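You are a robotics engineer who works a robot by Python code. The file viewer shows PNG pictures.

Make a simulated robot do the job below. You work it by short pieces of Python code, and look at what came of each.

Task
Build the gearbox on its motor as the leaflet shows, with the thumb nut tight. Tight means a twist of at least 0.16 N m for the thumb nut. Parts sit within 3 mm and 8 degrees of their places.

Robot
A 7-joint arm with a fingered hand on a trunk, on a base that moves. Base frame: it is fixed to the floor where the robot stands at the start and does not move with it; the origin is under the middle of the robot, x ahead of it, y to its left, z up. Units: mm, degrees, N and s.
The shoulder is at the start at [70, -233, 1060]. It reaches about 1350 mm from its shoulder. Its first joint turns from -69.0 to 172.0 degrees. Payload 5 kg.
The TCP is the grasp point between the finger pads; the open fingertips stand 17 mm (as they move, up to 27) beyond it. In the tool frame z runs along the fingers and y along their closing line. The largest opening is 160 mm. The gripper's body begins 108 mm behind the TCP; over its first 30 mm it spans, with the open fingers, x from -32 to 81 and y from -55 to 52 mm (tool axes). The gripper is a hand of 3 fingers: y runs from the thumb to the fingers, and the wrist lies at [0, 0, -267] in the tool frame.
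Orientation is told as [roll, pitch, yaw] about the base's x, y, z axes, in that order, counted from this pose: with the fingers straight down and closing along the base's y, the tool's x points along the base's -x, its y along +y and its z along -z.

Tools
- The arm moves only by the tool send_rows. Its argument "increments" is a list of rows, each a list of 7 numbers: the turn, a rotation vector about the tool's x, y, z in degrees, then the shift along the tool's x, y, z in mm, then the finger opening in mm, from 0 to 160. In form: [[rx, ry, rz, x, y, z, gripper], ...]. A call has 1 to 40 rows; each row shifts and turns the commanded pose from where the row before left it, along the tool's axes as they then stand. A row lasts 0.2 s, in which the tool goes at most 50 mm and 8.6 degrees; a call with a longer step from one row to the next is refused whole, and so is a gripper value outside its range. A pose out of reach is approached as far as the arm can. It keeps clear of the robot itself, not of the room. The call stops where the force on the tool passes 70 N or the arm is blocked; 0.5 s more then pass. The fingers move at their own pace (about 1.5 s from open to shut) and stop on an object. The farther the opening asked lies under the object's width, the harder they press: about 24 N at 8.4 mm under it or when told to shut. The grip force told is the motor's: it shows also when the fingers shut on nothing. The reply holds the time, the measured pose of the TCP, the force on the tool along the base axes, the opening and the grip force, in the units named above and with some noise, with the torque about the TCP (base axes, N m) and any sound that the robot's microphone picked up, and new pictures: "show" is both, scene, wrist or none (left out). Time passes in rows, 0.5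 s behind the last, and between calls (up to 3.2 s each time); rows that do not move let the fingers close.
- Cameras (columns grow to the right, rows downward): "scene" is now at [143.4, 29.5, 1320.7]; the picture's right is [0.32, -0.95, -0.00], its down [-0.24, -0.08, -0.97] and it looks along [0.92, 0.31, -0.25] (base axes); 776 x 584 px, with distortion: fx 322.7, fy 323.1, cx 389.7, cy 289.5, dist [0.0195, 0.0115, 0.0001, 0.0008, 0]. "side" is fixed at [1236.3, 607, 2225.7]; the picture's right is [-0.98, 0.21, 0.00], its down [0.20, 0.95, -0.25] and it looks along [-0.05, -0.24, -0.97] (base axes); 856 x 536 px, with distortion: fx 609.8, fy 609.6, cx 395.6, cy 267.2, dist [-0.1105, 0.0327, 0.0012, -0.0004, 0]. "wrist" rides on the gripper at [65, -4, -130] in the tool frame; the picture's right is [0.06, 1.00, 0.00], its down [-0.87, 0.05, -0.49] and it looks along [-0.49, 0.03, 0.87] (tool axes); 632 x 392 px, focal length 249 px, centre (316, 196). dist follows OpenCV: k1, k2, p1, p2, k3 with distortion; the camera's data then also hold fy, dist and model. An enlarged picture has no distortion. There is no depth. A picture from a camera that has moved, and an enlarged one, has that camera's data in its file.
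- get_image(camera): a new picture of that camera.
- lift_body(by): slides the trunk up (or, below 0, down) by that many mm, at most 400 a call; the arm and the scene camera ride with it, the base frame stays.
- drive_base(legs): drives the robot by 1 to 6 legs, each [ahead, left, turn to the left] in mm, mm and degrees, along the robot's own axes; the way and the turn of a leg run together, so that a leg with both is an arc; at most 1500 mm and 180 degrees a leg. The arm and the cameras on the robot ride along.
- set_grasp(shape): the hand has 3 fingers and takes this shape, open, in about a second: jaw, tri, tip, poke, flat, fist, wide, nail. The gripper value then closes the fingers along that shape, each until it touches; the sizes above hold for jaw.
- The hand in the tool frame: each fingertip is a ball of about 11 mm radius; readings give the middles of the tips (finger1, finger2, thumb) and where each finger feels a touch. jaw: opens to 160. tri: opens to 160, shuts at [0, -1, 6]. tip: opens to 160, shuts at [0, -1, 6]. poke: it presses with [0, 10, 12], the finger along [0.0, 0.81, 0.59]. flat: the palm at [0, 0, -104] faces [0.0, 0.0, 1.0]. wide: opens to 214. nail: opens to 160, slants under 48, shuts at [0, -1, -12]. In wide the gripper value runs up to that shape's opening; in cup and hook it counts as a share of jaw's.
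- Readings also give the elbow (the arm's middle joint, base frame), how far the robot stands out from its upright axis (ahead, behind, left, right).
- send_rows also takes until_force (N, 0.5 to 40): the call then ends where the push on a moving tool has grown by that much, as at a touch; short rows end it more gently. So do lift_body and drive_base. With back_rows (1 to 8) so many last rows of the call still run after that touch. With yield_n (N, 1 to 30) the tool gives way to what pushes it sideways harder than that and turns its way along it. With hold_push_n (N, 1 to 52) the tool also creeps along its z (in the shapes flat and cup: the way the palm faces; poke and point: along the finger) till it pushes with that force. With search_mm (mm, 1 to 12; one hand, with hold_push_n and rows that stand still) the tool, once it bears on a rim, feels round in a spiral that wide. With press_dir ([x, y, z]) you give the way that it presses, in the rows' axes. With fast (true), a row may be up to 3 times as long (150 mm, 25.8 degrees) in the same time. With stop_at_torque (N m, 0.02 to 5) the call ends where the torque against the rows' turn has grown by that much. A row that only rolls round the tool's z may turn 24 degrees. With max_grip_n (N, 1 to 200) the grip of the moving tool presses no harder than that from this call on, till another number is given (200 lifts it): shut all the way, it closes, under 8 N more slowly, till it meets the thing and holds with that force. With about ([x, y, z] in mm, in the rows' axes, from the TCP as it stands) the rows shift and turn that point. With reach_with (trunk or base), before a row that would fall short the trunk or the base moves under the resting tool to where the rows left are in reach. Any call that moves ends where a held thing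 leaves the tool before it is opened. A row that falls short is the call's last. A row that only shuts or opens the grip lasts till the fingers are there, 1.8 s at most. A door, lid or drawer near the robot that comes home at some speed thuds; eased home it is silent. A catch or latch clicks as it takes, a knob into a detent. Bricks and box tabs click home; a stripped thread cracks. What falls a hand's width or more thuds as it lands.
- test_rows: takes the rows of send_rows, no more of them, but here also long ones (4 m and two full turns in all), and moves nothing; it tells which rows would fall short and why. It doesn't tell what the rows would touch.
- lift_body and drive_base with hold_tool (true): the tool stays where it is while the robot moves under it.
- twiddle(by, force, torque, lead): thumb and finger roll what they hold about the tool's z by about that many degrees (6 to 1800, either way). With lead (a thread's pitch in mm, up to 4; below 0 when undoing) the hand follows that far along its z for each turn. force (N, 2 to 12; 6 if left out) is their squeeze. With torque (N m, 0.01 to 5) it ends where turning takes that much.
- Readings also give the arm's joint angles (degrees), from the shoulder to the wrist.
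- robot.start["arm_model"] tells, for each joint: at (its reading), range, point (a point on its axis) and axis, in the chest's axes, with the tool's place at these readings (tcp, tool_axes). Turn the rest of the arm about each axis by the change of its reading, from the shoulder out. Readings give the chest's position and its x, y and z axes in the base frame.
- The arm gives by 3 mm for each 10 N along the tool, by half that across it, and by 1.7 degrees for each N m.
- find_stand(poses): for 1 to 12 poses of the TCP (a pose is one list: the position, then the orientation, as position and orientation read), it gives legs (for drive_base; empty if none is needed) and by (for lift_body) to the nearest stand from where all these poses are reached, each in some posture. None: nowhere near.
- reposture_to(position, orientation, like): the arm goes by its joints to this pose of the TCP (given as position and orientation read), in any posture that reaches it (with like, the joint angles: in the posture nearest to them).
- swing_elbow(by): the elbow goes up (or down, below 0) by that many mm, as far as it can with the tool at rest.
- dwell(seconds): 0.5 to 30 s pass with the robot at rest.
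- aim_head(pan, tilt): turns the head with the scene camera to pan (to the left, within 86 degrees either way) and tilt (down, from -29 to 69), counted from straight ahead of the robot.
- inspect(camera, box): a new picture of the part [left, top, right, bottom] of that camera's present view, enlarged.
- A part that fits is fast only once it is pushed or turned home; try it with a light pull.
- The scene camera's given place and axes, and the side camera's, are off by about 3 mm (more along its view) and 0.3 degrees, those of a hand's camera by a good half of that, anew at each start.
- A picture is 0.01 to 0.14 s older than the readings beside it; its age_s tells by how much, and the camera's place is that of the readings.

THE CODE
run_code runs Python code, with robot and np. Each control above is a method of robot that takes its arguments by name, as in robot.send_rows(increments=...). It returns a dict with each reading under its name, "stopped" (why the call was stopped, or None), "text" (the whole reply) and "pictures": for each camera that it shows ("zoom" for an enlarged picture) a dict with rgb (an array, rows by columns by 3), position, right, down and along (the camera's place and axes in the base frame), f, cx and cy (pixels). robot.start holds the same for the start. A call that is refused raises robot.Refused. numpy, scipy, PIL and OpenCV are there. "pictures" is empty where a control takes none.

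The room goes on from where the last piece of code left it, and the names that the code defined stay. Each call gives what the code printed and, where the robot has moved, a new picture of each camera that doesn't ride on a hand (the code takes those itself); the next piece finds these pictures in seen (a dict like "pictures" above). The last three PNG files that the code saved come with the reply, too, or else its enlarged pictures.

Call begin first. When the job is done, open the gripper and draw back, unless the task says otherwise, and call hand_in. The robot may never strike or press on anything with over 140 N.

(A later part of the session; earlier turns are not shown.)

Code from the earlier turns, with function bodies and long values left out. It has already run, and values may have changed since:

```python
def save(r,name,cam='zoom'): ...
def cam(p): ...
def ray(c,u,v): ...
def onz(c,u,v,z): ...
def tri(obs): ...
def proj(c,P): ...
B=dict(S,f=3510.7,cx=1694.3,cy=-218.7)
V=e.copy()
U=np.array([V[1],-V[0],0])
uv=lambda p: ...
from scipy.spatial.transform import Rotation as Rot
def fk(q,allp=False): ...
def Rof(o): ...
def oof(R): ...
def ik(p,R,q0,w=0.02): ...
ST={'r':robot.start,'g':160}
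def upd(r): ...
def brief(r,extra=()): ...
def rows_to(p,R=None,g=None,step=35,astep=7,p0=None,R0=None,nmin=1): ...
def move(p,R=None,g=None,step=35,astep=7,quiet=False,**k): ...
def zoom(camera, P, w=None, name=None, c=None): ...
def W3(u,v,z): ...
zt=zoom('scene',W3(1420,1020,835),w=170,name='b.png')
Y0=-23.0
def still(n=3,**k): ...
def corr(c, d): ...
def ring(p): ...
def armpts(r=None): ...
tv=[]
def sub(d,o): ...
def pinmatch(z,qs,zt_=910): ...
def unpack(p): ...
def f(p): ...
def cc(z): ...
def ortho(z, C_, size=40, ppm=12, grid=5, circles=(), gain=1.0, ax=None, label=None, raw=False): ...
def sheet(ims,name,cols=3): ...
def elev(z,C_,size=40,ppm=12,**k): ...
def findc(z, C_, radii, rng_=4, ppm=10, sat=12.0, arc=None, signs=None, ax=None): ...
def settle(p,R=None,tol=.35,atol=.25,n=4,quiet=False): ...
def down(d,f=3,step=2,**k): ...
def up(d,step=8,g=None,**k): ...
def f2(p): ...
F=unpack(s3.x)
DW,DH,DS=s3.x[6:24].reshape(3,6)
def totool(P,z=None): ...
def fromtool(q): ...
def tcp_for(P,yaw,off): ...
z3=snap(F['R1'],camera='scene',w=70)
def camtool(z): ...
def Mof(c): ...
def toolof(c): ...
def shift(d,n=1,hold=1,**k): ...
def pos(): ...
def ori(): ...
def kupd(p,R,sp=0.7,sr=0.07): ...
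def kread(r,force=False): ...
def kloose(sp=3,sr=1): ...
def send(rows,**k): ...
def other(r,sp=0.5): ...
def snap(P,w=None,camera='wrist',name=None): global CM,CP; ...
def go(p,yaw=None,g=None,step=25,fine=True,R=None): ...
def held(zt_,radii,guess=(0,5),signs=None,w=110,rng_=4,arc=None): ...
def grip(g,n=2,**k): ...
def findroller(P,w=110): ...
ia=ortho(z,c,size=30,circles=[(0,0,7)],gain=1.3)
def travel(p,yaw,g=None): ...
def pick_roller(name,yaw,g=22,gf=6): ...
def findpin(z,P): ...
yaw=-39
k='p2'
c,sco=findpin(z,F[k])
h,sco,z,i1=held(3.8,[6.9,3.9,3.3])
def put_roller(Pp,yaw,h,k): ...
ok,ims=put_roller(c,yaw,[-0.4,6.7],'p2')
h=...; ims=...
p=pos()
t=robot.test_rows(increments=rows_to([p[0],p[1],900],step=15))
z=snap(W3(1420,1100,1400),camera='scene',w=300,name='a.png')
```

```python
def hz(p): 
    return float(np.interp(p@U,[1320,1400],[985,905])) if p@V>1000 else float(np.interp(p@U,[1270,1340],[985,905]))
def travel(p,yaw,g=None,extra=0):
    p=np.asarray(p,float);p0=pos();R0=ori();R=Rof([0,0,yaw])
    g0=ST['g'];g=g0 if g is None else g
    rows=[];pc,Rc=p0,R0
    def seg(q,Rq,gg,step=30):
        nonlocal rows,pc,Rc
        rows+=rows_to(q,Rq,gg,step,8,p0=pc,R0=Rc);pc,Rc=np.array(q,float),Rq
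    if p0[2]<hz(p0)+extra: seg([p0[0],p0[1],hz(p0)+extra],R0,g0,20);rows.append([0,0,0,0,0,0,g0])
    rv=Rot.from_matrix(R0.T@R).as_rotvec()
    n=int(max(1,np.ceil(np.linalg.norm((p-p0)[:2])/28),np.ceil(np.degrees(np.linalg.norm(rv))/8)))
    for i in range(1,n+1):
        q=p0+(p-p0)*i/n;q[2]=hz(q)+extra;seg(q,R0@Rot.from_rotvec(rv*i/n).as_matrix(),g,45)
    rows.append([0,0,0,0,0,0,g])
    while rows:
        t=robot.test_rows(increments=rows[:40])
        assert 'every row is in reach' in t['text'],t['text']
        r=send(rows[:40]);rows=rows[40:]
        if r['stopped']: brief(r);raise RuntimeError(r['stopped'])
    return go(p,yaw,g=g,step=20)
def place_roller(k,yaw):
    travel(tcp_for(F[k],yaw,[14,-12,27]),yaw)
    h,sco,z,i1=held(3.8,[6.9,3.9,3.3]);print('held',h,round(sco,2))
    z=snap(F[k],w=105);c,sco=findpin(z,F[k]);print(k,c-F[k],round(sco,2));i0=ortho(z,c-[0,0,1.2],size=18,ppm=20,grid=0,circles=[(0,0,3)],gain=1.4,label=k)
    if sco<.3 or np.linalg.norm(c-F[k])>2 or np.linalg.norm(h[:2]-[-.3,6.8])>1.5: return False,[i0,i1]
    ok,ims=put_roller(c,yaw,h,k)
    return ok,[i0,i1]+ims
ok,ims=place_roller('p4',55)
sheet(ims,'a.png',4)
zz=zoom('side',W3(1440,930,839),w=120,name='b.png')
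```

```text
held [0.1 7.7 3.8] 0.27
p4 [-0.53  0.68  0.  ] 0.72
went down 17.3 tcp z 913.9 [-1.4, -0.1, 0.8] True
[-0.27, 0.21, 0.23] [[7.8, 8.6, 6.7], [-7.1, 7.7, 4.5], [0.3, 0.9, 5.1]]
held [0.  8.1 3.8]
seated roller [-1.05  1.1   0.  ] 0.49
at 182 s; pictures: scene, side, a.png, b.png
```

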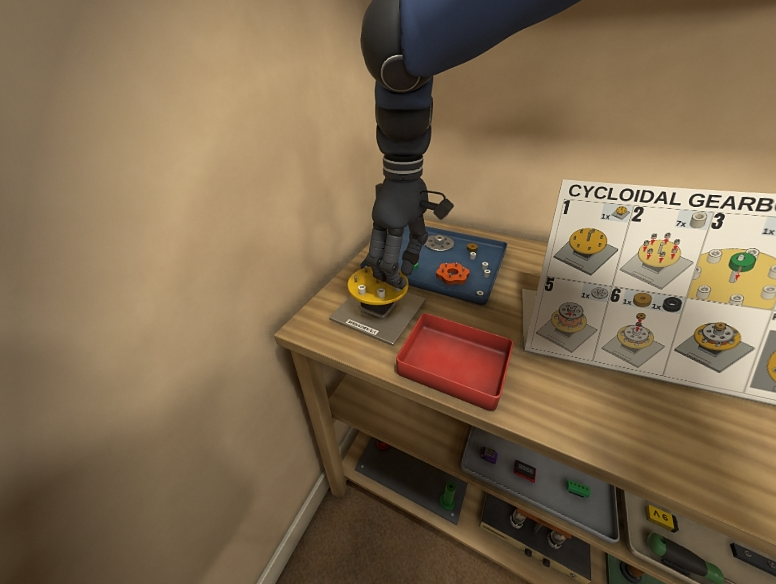

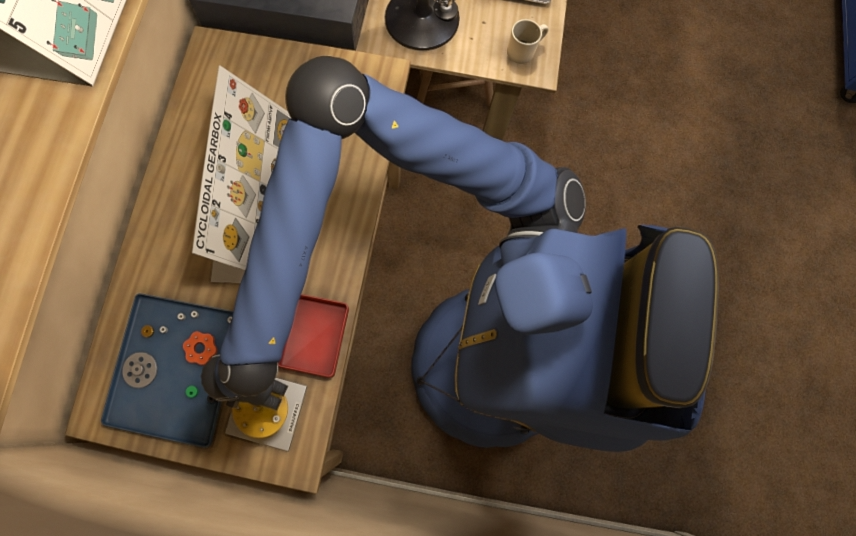

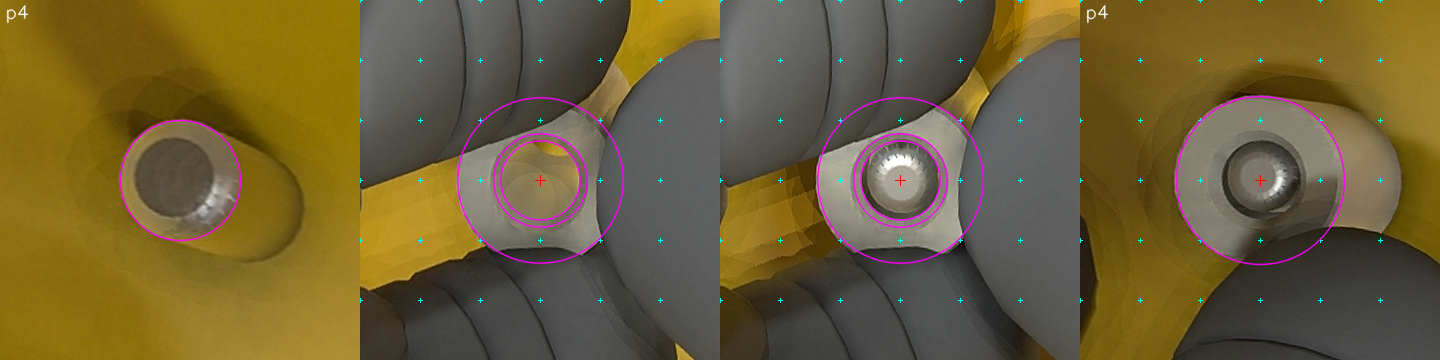

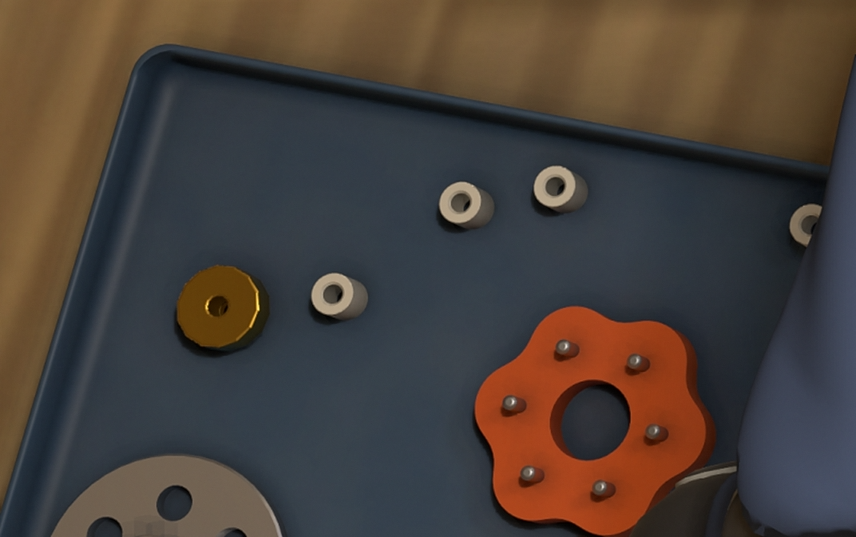

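```python
def onplane(c,u_,v_,n,d):
    o,dd=ray(c,u_,v_);return o+dd*(d-o@n)/(dd@n)
c=cc(zt)
print('front rim silhouette',[uv(onplane(c,*q,U,1299)) for q in [(572,466),(400,424),(260,387)]])
print('front outer foot',[uv(onz(c,*q,821)) for q in [(572,498),(400,455),(260,418)]])
print('right rim top',[uv(onplane(c,*q,V,877)) for q in [(617,440),(650,335),(690,225)]])
Bc=corr(B,DS);B['camera']='side'
zs_=zz;zs_['camera']='side'
sheet([ortho(tv[5],W3(1370,915,838),size=170,ppm=5,grid=10,gain=1.4),ortho(zs_,W3(1440,915,838),size=170,ppm=5,grid=10,gain=1.4)],'a.png')
```

```text
front rim silhouette [array([1299.  ,  892.88,  842.58]), array([1299.  ,  976.5 ,  839.63]), array([1299.  , 1050.31,  838.79])]
front outer foot [array([1302.56,  890.16,  821.  ]), array([1298.67,  974.59,  821.  ]), array([1296.81, 1048.75,  821.  ])]
right rim top [array([1313.3 ,  877.  ,  853.16]), array([1361.82,  877.  ,  882.03]), array([1455.52,  877.  ,  892.27])]
at 182 s; pictures: a.png
```

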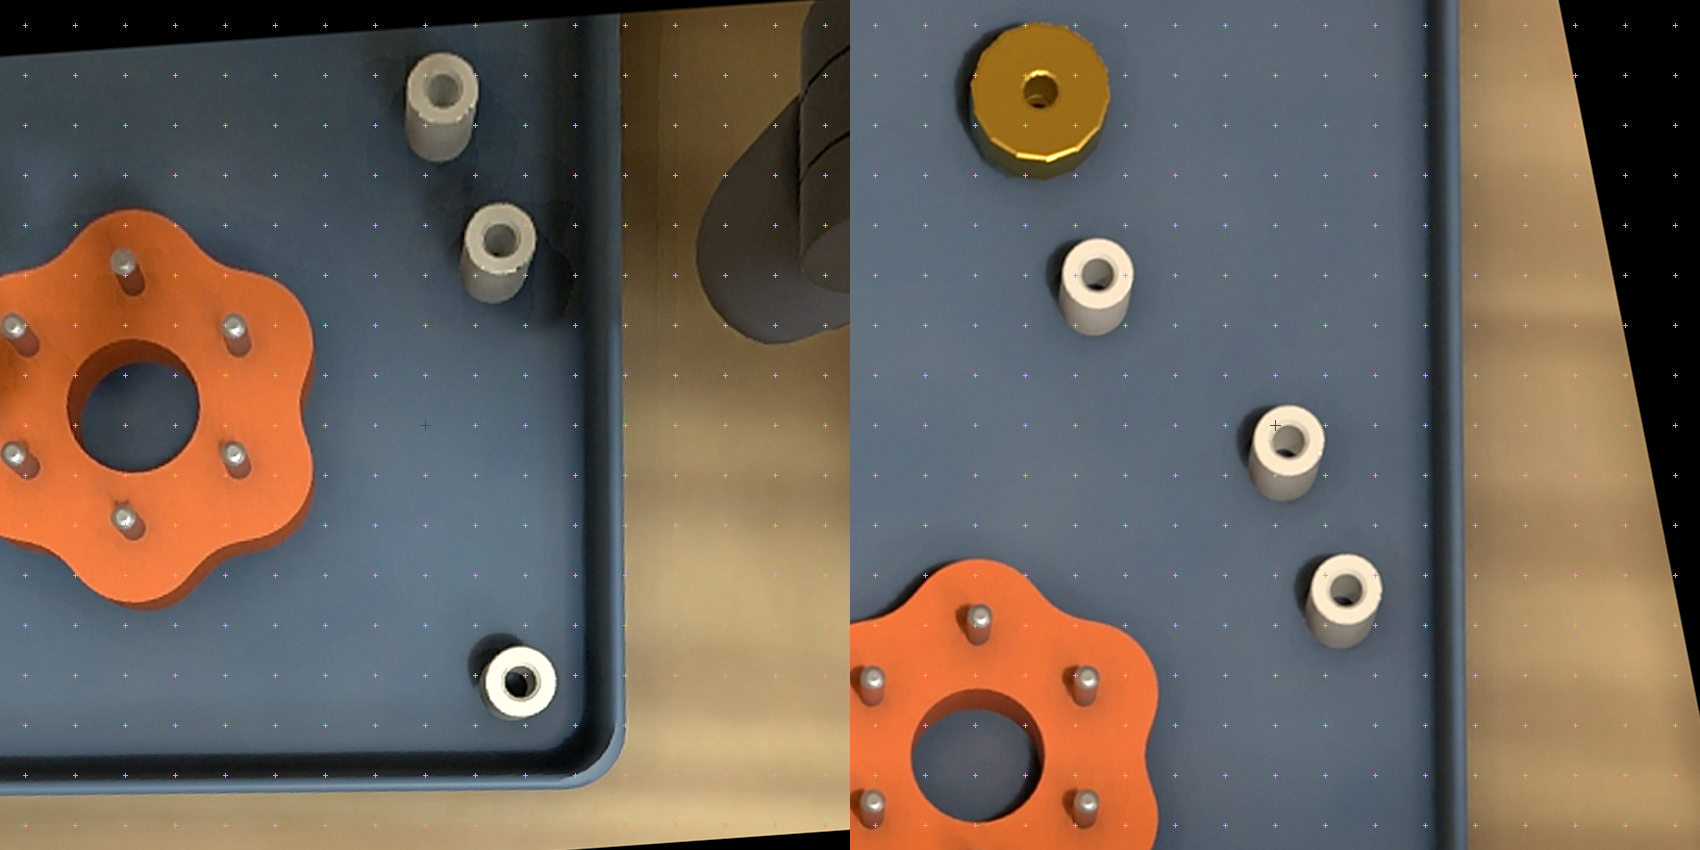

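```python
c=cc(z3);Rr=z3['R'];tp=z3['tcp']
for nm,q,x in [('thumb dist',(504,261),12),('thumb mid',(619,164),15),('f1 dist',(262,259),27),('f1 mid',(185,98),27),('f1 tip',(372,322),15),('th tip',(462,306),0)]:
    n=Rr[:,0];print(nm,Rr.T@(onplane(c,*q,n,tp@n+x)-tp))
```

```text
thumb dist [ 12.   -25.37 -19.98]
thumb mid [ 15.   -52.15 -53.03]
f1 dist [ 27.    27.41 -15.04]
f1 mid [ 27.    45.97 -51.82]
f1 tip [15.    5.37  2.8 ]
th tip [ -0.   -10.63   2.81]
at 182 s; pictures: none, as the robot has not moved
```

```python
FL=824.8
def handpts(g):
    yf=10+g/2;yt=-(12+g/2);t=np.linspace(0,28,8)[:,None]
    return np.vstack([np.array([15,yf,6.2])+t*[0,.76,-.65],np.array([-15,yf,6.2])+t*[0,.76,-.65],np.array([0,yt,4.7])+t*[0,-.6,-.8]])
DISC=np.mean([F[f'd{i}'] for i in range(6)],0)
def obst(skip):
    ob={k:(F[k],7,839) for k in ['R4','R5','R6','R7']}
    ob.update(nut=(F['nut'],14,838),cam=(F['cam'],13,837),spacer=(F['spacer'],9,834),disc=(DISC,41,837),plate=(F['hub'],41,829),hub=(F['hub'],13,846))
    for i in range(6): ob[f'd{i}']=(F[f'd{i}'],2.5,847)
    return {k:v for k,v in ob.items() if k not in skip}
def clear(tcp,yaw,g,skip):
    P=tcp+handpts(g)@Rof([0,0,yaw]).T;out={}
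    for k,(c,r_,zt_) in obst(skip).items():
        d=np.maximum(np.linalg.norm(P[:,:2]-c[:2],axis=1)-r_,0);out[k]=np.hypot(d,np.maximum(P[:,2]-zt_,0)).min()-11
    u_,v_=P@U,P@V;dz=np.maximum(P[:,2]-840.5,0)
    out['rimR']=np.hypot(np.maximum(v_-(879+(u_-1318)*.008),0),dz).min()-11
    out['rimF']=np.hypot(np.maximum(u_-(1299.5-(v_-897)*.014),0),dz).min()-11
    out['rimB']=np.hypot(np.maximum(1543-u_,0),dz).min()-11
    k=min(out,key=out.get);return round(out[k],1),k
def scan(name,g,off,skip,z=843.3):
    res=[]
    for yaw in range(-110,190,10):
        t=tcp_for(F[name],yaw,[0,off,0]);t[2]=z;res.append((yaw,*clear(t,yaw,g,skip)))
    return [(a,float(b),c) for a,b,c in sorted(res,key=lambda x:-x[1])[:6]]
print('R4',scan('R4',20,4.5,['R4']))
print('R5',scan('R5',12,3,['R4','R5']))
print('R6 first',scan('R6',12,3,['R4','R6']))
print('R6',scan('R6',12,3,['R4','R5','R6']))
print('R6',scan('R6',10,2.5,['R4','R5','R6'],845))
print('spacer',scan('spacer',16,3,['spacer','cam']))
```

```text
R4 [(20, 10.9, 'nut'), (10, 9.3, 'nut'), (30, 6.4, 'nut'), (160, 6.2, 'R5'), (0, 5.5, 'nut'), (170, 4.7, 'nut')]
R5 [(90, 0.3, 'rimR'), (-50, -0.2, 'rimR'), (-60, -0.3, 'R6'), (10, -0.6, 'R6'), (0, -1.0, 'rimR'), (-40, -1.7, 'rimR')]
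R6 first [(-90, 0.6, 'R5'), (50, 0.1, 'rimR'), (40, -0.3, 'rimR'), (-100, -1.7, 'R5'), (60, -2.6, 'rimR'), (-80, -3.1, 'R5')]
R6 [(-90, 1.5, 'rimR'), (50, 0.1, 'rimR'), (40, -0.3, 'rimR'), (-100, -1.2, 'rimR'), (-80, -2.1, 'rimR'), (60, -2.6, 'rimR')]
R6 [(-90, 1.5, 'rimR'), (40, 0.9, 'rimR'), (50, -0.0, 'rimR'), (-80, -0.8, 'rimR'), (-100, -1.3, 'rimR'), (30, -2.2, 'rimR')]
spacer [(180, -0.1, 'rimF'), (-40, -0.3, 'rimF'), (170, -2.0, 'rimF'), (-50, -2.2, 'rimF'), (-30, -3.4, 'rimF'), (160, -4.9, 'rimF')]
at 182 s; pictures: none, as the robot has not moved
```

```python
h,ims=pick_roller('R4',20,g=20)
ok,i2=place_roller('p0',36)
sheet(ims+i2,'a.png',3)
```

```text
R4 seen [0.38 1.9  0.  ] 0.52
floor at tcp z 842.2 [None, None, [0.7, -23.7, 19.4]]
grip 1.8 3.3 [[7.2, 8.2, 5.9], None, [1.8, -5.0, 8.8]]
held [1.  5.8 3.8] 0.39 [[6.7, 8.2, 5.9], None, [0.8, -2.2, 4.6]]
held [0.8 6.2 3.8] 0.31
p0 [-0.95 -0.32  0.  ] 0.74
went down 16.3 tcp z 915.0 [0.1, -0.1, 0.7] True
[0.34, 0.0, 0.32] [[7.0, 7.8, 6.8], [-6.6, 5.7, 3.6], [-0.6, 0.6, 4.8]]
held [0.2 7.4 3.8]
seated roller [-0.78  0.98  0.  ] 0.56
at 210 s; pictures: scene, side, a.png
```

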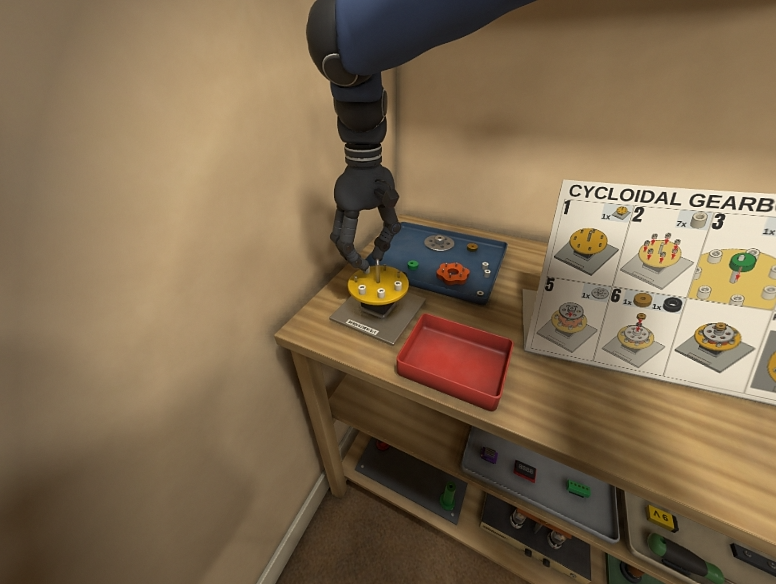

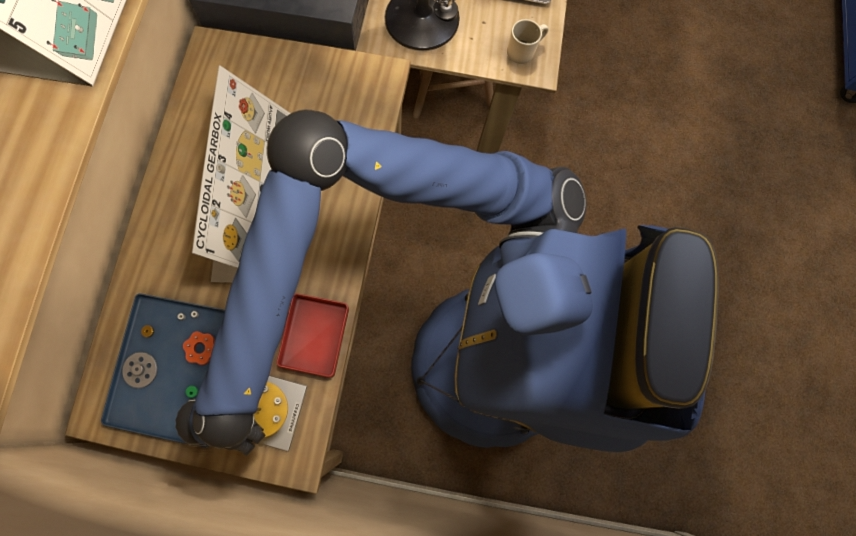

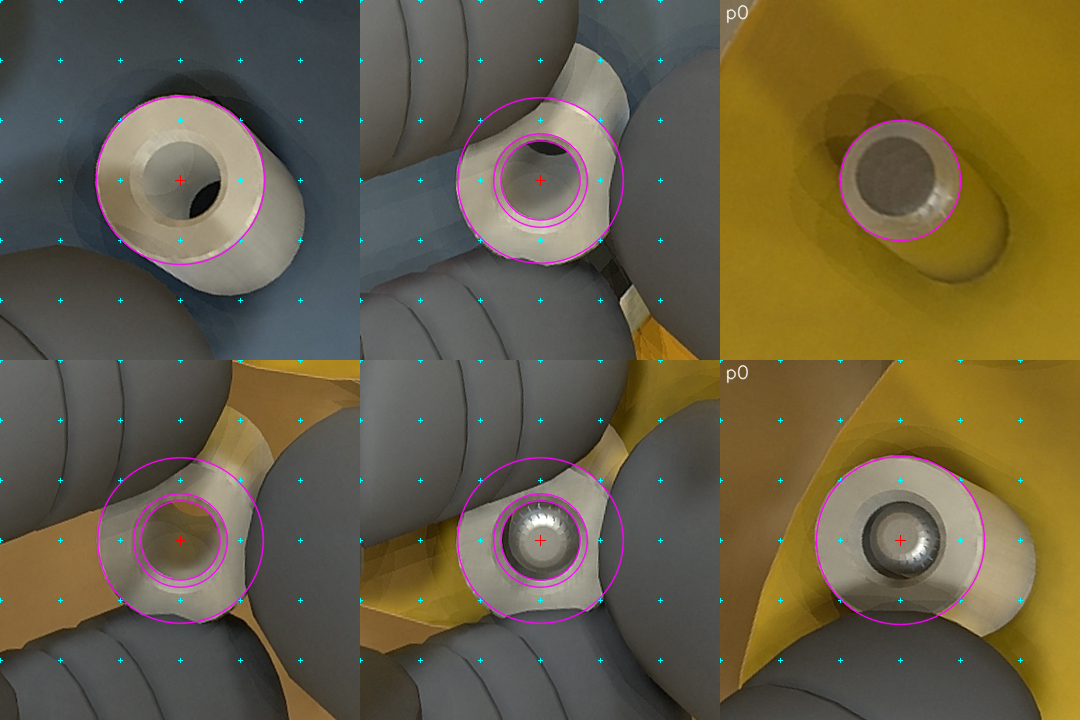

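```python
def hook_setup(name,yaw,g=20,yoff=-15,r_=7):
    P=F[name]
    travel(tcp_for(P,yaw,[0,-2,32]),yaw,g)
    c,sco,z=findroller(P);print(name,'seen',c-P,round(sco,2),ST['r']['fingertips'])
    assert sco>.3 and np.linalg.norm(c-P)<3.5
    t=tcp_for(c,yaw,[0,yoff,0]);t[2]=862;go(t,yaw)
    r=down(8.5,f=1.3,step=.7);print('tcp z',pos()[2],r['stopped'],r.get('touch'))
    r=still(3);print(r['mean force'],r.get('touch'))
    return c
c=hook_setup('R5',-48)
a=snap(c,w=110);b=snap(c,camera='scene',w=50)
sheet([a['rgb'],b['rgb']],'a.png')
```

```text
R5 seen [-0.26  0.66  0.  ] 0.64 [[15.8, 19.3, 6.0], [-15.2, 21.5, 5.9], [0.3, -22.1, 4.9]]
tcp z 854.1 stopped in row 13: the force on the tool changed by as much as was asked; the commanded pose now lies on the row's line, as far along as the tool got [None, None, [-0.5, -22.0, 15.7]]
[-0.2, 0.03, 1.31] [None, None, [0.0, -21.7, 16.8]]
at 221 s; pictures: scene, side, a.png
```

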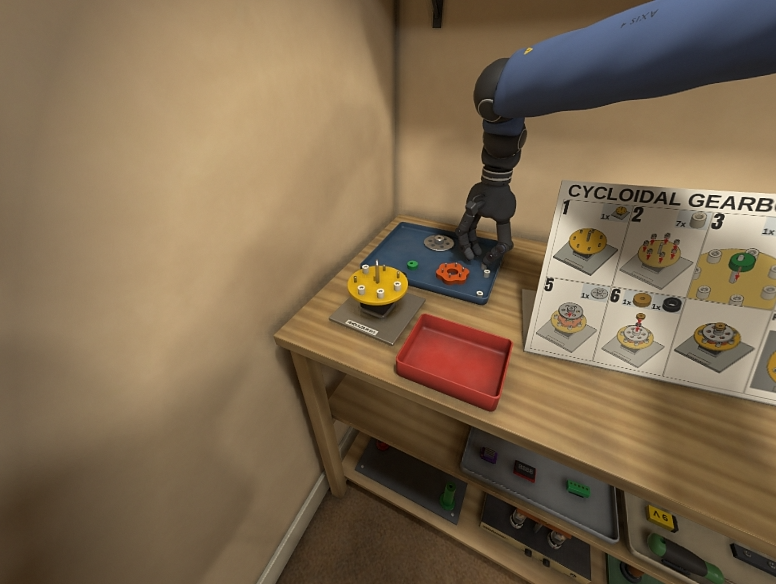

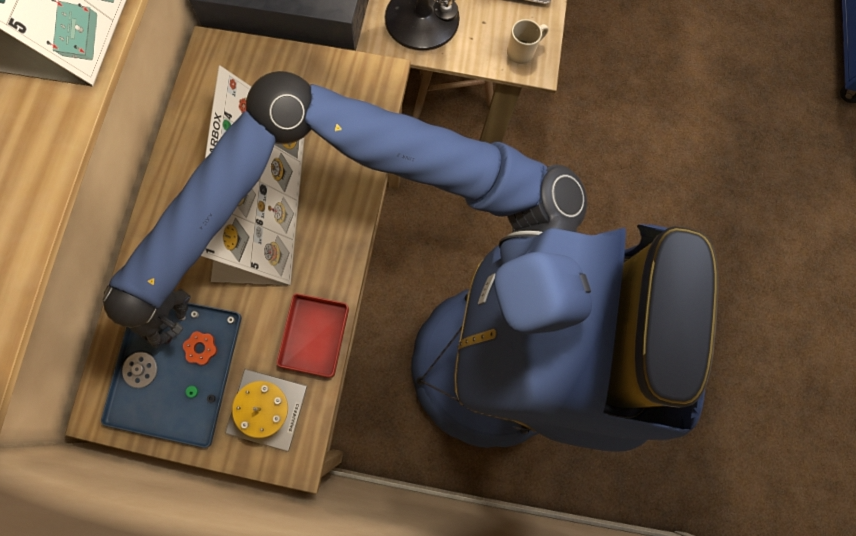

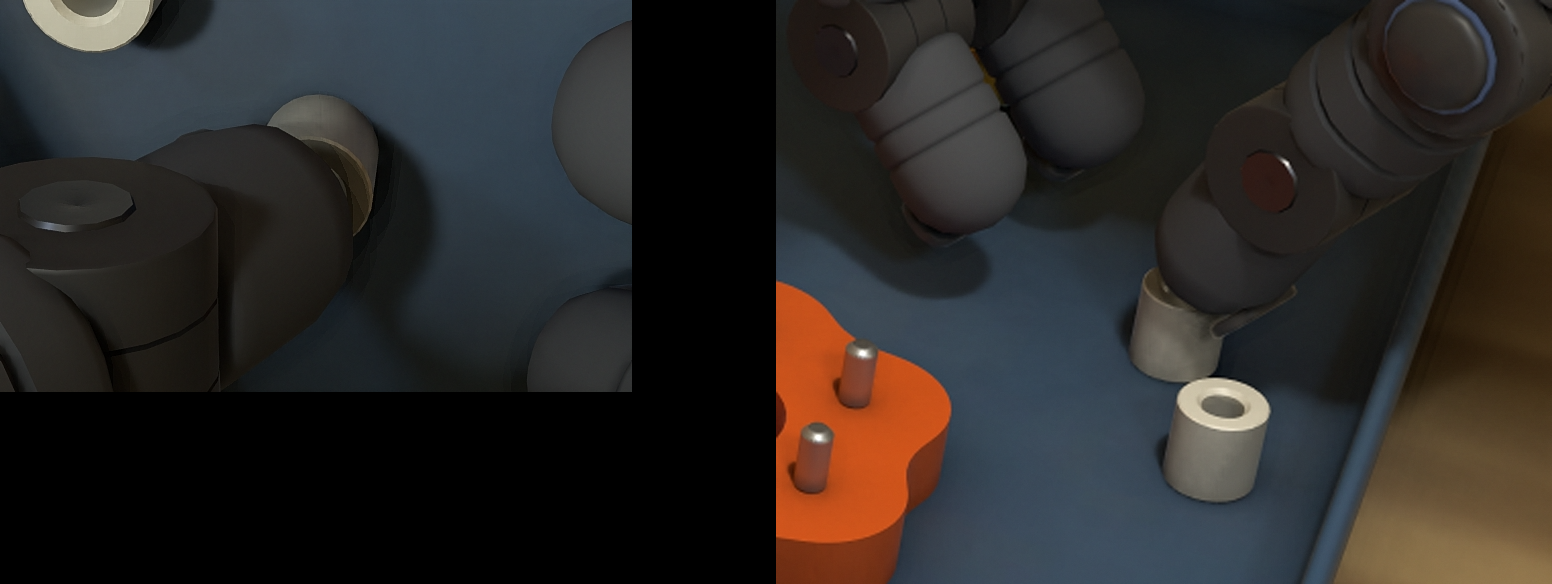

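```python
def tshift(v,n,hold=1,**k):
    return send([[0,0,0,*map(float,np.array(v)/n),ST['g']]]*n+[[0,0,0,0,0,0,ST['g']]]*hold,**k)
r=tshift([0,6,0],6,3);brief(r,['mean force','touch'])
a=snap(c,w=110);b=snap(c,camera='scene',w=50)
sheet([a['rgb'],b['rgb']],'a.png')
```

```text
time_s=222.7 | position=[1695.1, 291.0, 853.8] | orientation=[0.0, 0.0, -48.1] | contact_force=[-0.1, -0.6, 0.1] | torque=[-0.01, 0.04, -0.01] | opening=22.4 | gripper_force=0.1 | stopped=None | mean force=[-0.13, 0.05, 0.8] | touch=None
at 223 s; pictures: scene, side, a.png
```

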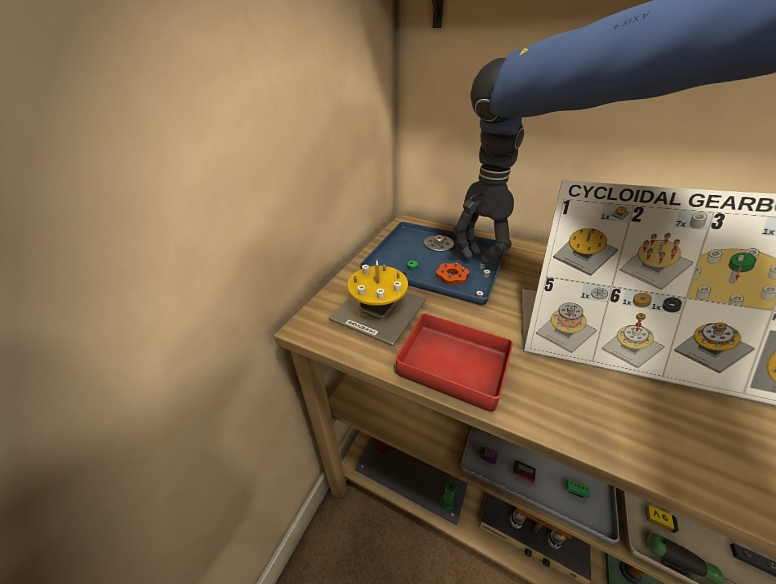

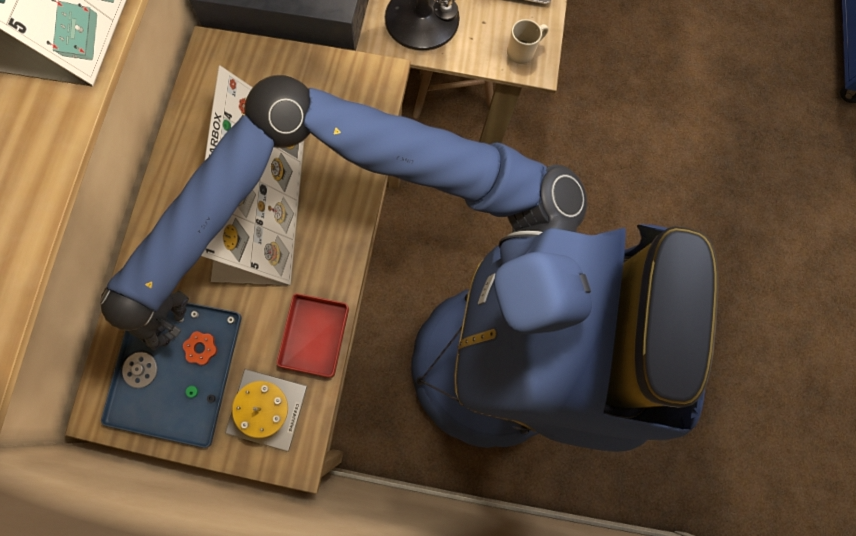

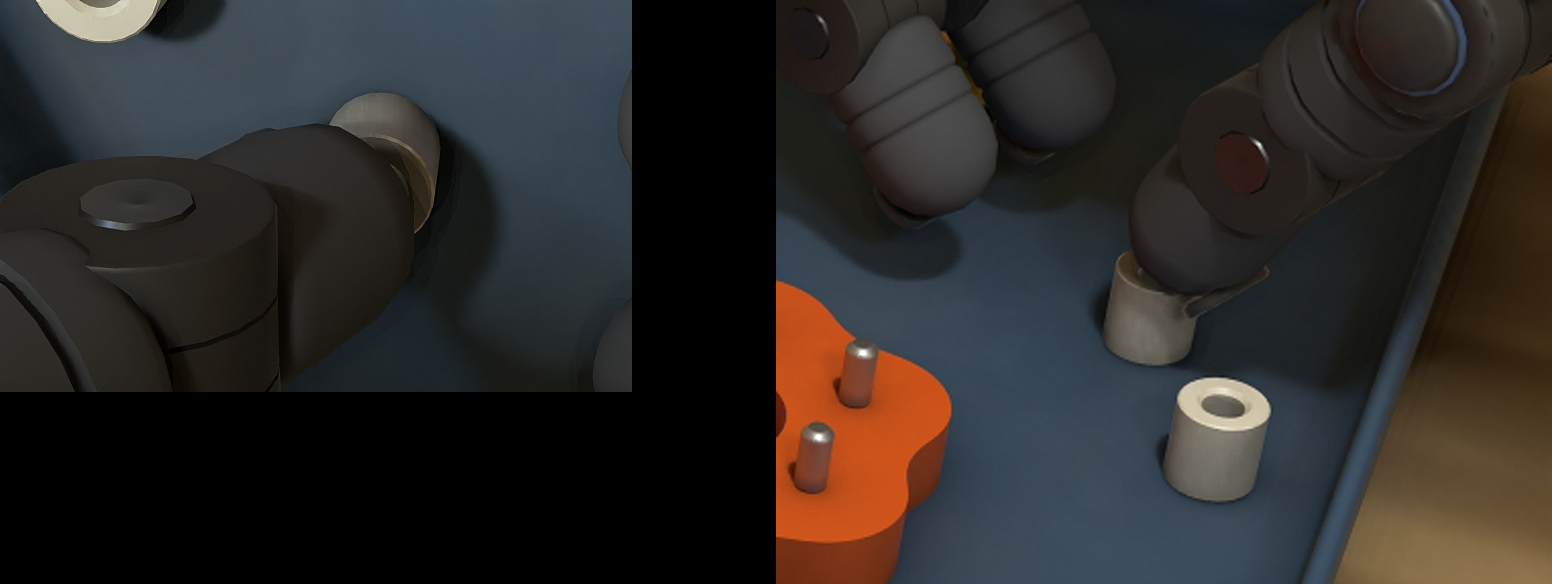

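```python
def hook_finish(name,c,d,done=0):
    r=tshift([0,d,0],int(d/1.5),2);brief(r,['mean force','touch'])
    P=c+ori()[:,1]*(d+done)
    up(3,step=1);tshift([0,-13,-14],4)
    c2,sco,z=findroller(P);print(name,'now',c2-P,round(sco,2),uv(c2));F[name]=c2
    return ortho(z,c2,size=30,circles=[(0,0,7)],gain=1.3)
i0=hook_finish('R5',c,20,6)
sc_=scan('R5',20,4.5,['R4','R5']);print(sc_)
def pick_roller(name,yaw,g=20,gf=6):
    P=F[name]
    if np.linalg.norm((pos()-P)[:2])<30:
        go([*pos()[:2],875]);go(tcp_for(P,yaw,[0,4,33]),yaw,g)
    else: travel(tcp_for(P,yaw,[0,4,30]),yaw,g)
    c,sco,z=findroller(P);print(name,'seen',c-P,round(sco,2));i0=ortho(z,c,size=30,circles=[(0,0,7)],gain=1.3)
    assert sco>.3 and np.linalg.norm(c-P)<3
    t=tcp_for(c,yaw,[0,4.5,0]);t[2]=847
    rows=rows_to(t,Rof([0,0,yaw]),step=4);r=send(rows,until_force=3)
    assert not r['stopped'],r['text']
    r=down(8,f=2,step=1);print('floor at tcp z',pos()[2],r.get('touch'))
    assert pos()[2]<845
    up(.6)
    r=grip(0,1,max_grip_n=gf);r=still(4);print('grip',r['opening'],r['gripper_force'],r.get('touch'))
    up(24,step=6);r=still(1)
    h,sco,z,i1=held(3.8,[6.9,3.9,3.3]);print('held',h,round(sco,2),r.get('touch'))
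    return h,[i0,i1]
sheet([i0],'a.png')
```

```text
time_s=225.7 | position=[1708.8, 304.5, 854.6] | orientation=[0.0, 0.0, -48.1] | contact_force=[-0.1, 0.6, 1.3] | torque=[-0.03, 0.01, 0.03] | opening=20.2 | gripper_force=0.0 | stopped=None | mean force=[-0.25, 0.24, 1.87] | touch=[None, None, [0.3, -21.8, 16.6]]
R5 now [-0.94 -1.45  0.  ] 0.67 [1446.26  935.06  839.04]
[(-40, 12.1, 'rimR'), (-100, 11.1, 'R6'), (-30, 11.0, 'rimR'), (170, 10.7, 'rimR'), (160, 10.5, 'R6'), (180, 10.3, 'rimR')]
at 228 s; pictures: scene, side, a.png
```

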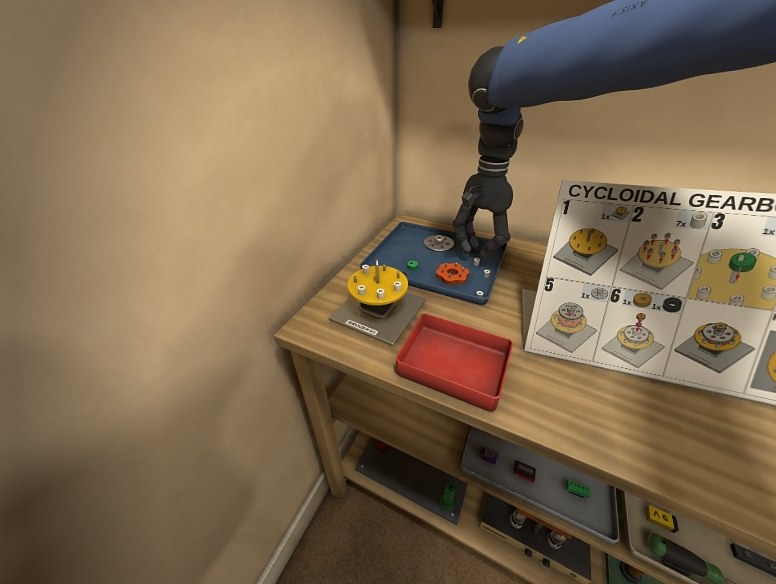

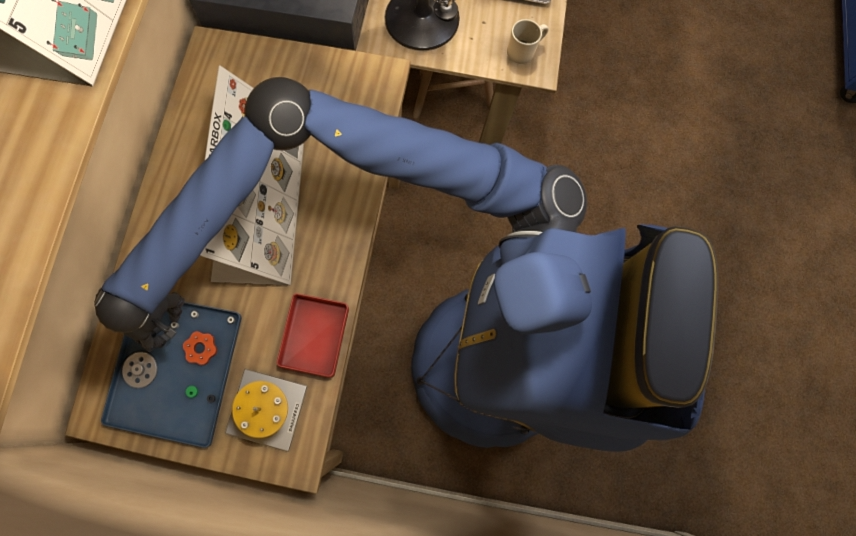

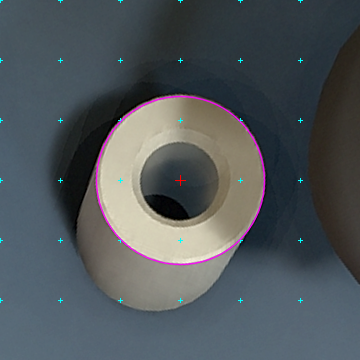

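```python
h,ims=pick_roller('R5',-40,g=20)
ok,i2=place_roller('p1',80)
print(armpts())
sheet(ims+i2,'a.png',3)
```

```text
R5 seen [ 0.25 -0.43  0.  ] 0.72
floor at tcp z 842.1 [None, None, [-0.1, -24.5, 19.2]]
grip 0.0 5.9 [[7.6, 9.2, 5.9], [-5.4, 7.3, 5.6], [0.3, 0.9, 4.8]]
held [0.7 7.9 3.8] 0.36 [[6.7, 9.9, 6.2], [-6.1, 7.0, 5.5], [-0.1, 0.6, 4.9]]
held [0.6 8.2 3.8] 0.35
p1 [-1.35  0.03  0.  ] 0.74
[[1030.05  725.32 1463.68]
 [1095.22 1100.91 1273.97]
 [1152.92 1131.47 1206.04]
 [1153.24 1131.43 1151.04]]
at 245 s; pictures: scene, side, a.png
```

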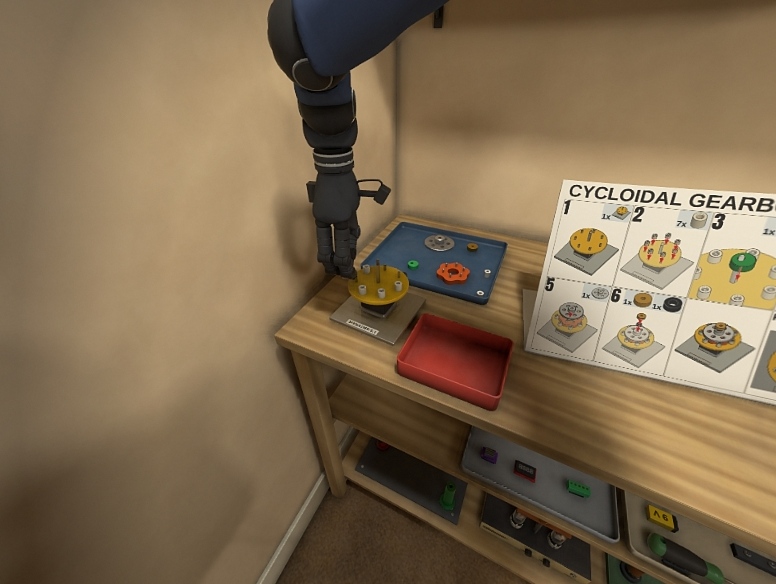

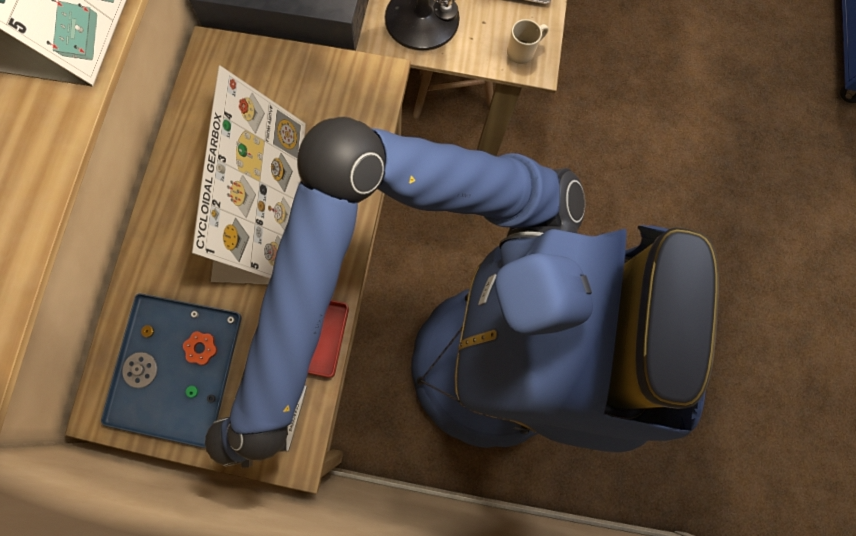

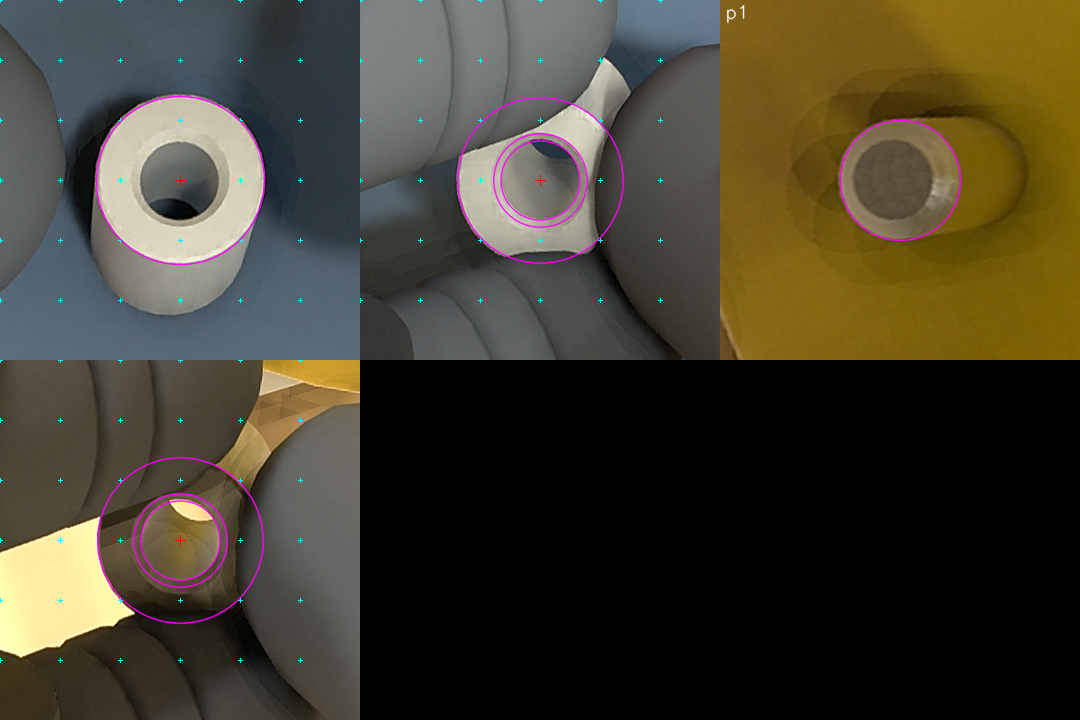

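```python
z=snap(F['p1'],w=105);c,sco=findpin(z,F['p1']);print(c-F['p1'],sco)
ok,ims=put_roller(c,80,[-0.8,7.7],'p1')
sheet(ims,'a.png')
```

```text
[-1.35  0.03  0.  ] 0.7347336469971446
went down 9.8 tcp z 921.2 [0.7, 2.3, -0.8] True
[0.52, 2.11, -0.05] [[6.8, 9.3, 5.9], [-7.1, 7.1, 5.0], [-0.2, 0.6, 4.8]]
held [0.4 8.  3.8]
at 250 s; pictures: scene, side, a.png
```

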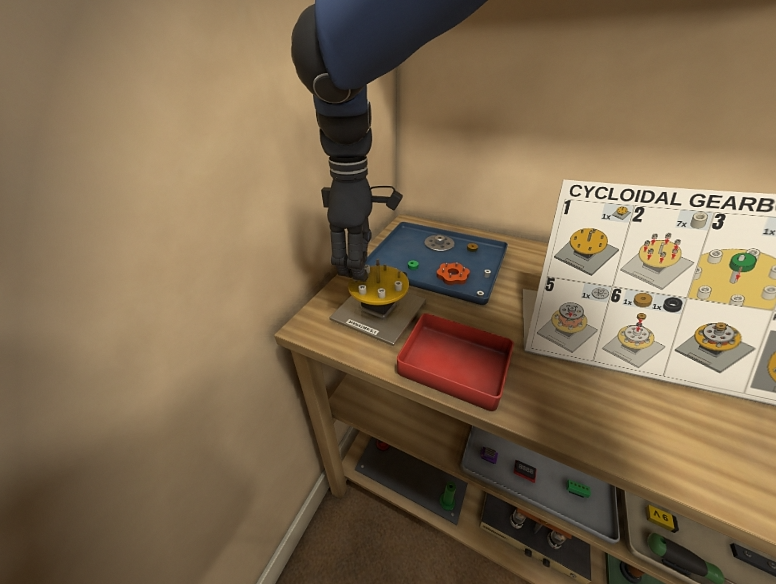

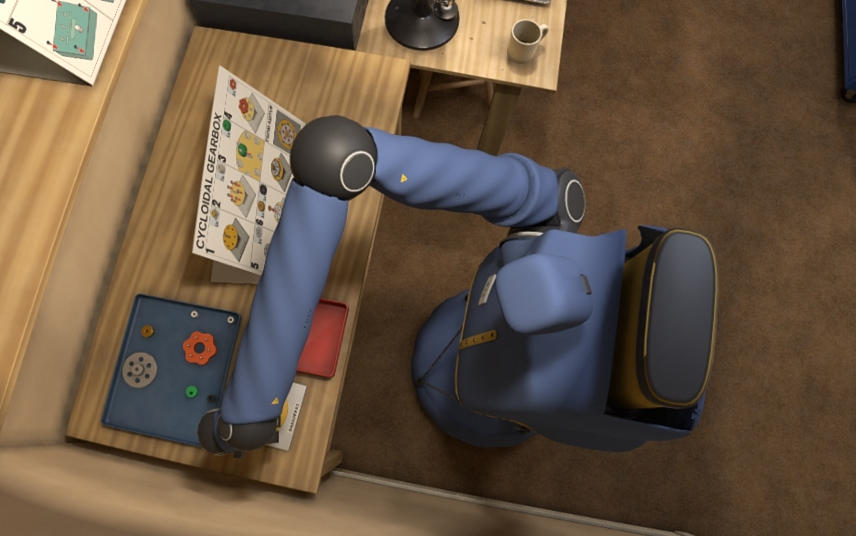

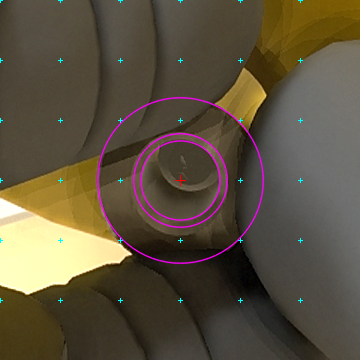

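```python
r=shift([.2,1.0,0],hold=3);print(r['mean force'])
r=down(10,f=2.5,step=1);print(pos()[2],r['stopped']);r=still(3);print(r['mean force'],r.get('touch'))
assert pos()[2]<916
grip(18);up(16,step=4);still(1)
c,sco,z=findroller(F['p1']);print('seated roller',c-F['p1'],round(sco,2));ia=ortho(z,c,size=30,circles=[(0,0,7)],gain=1.3)
travel(W3(1400,960,910),0,20)
c=hook_setup('R6',-68)
a=snap(c,w=110);b=snap(c,camera='scene',w=50)
sheet([ia,a['rgb'],b['rgb']],'a.png')
```

```text
[0.08, 0.91, 0.02]
919.5 stopped in row 5: the force on the tool changed by as much as was asked; the commanded pose now lies on the row's line, as far along as the tool got
[1.2, 2.19, -0.25] [[6.9, 8.2, 6.2], [-7.3, 8.1, 5.0], [1.1, 1.6, 4.9]]
Traceback (most recent call last):
  File "code39", line 4, in <module>
    assert pos()[2]<916
           ^^^^^^^^^^^^
AssertionError
at 253 s; pictures: scene, side
```

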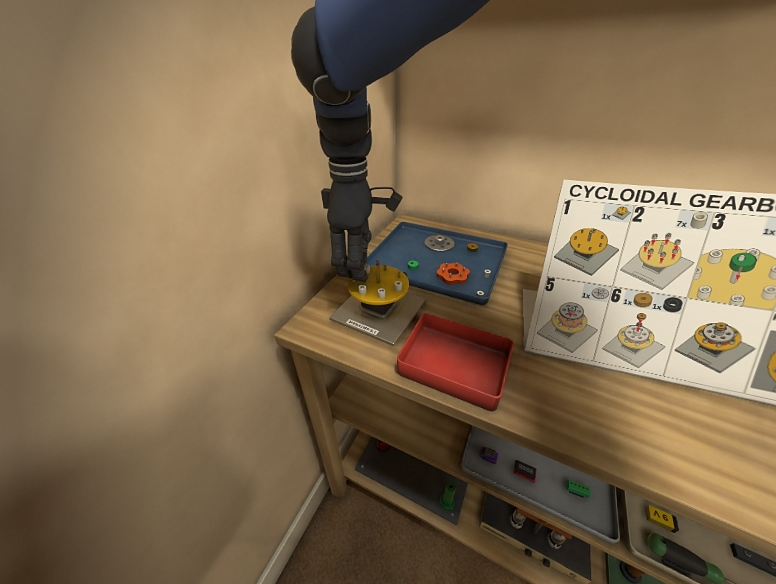

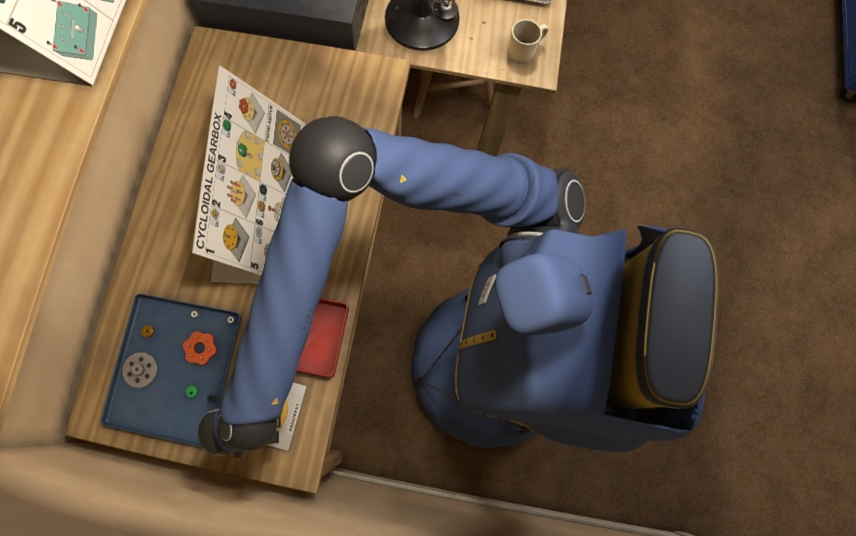

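```python
def ease_down(zgoal,f=2.5,over=3,n=6,gain=.4,step=1):
    for i in range(n):
        r=still(3);Fm=np.array(r['mean force']);print('  z',round(pos()[2],1),'F',Fm)
        if np.linalg.norm(Fm[:2])>.7: shift(np.r_[np.clip(Fm[:2]*gain,-1.2,1.2),0])
        elif i>0: return r
        if pos()[2]<zgoal+.8 and i>0: return r
        r=down(pos()[2]-zgoal+over,f=f,step=step)
    return r
ease_down(914.5)
print(pos()[2])
assert pos()[2]<916
grip(18);up(16,step=4);still(1)
c,sco,z=findroller(F['p1']);print('seated roller',c-F['p1'],round(sco,2));ia=ortho(z,c,size=30,circles=[(0,0,7)],gain=1.3)
travel(W3(1400,960,910),0,20)
c=hook_setup('R6',-68)
a=snap(c,w=110);b=snap(c,camera='scene',w=50)
sheet([ia,a['rgb'],b['rgb']],'a.png')
```

```text
z 919.5 F [ 0.8   2.51 -0.21]
  z 916.2 F [ 1.58 -1.68  0.82]
  z 916.1 F [ 1.39 -0.9   0.45]
  z 915.3 F [0.47 0.17 1.03]
915.3
seated roller [-1.37  1.13  0.  ] 0.35
R6 seen [-0.79  0.44  0.  ] 0.59 [[15.5, 20.4, 8.0], [-15.1, 19.8, 7.0], [0.3, -22.0, 5.3]]
tcp z 854.6 stopped in row 13: the force on the tool changed by as much as was asked; the commanded pose now lies on the row's line, as far along as the tool got [None, None, [0.1, -21.0, 15.0]]
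[-0.13, -0.3, 1.48] [None, None, [0.9, -21.0, 15.4]]
at 280 s; pictures: scene, side
```

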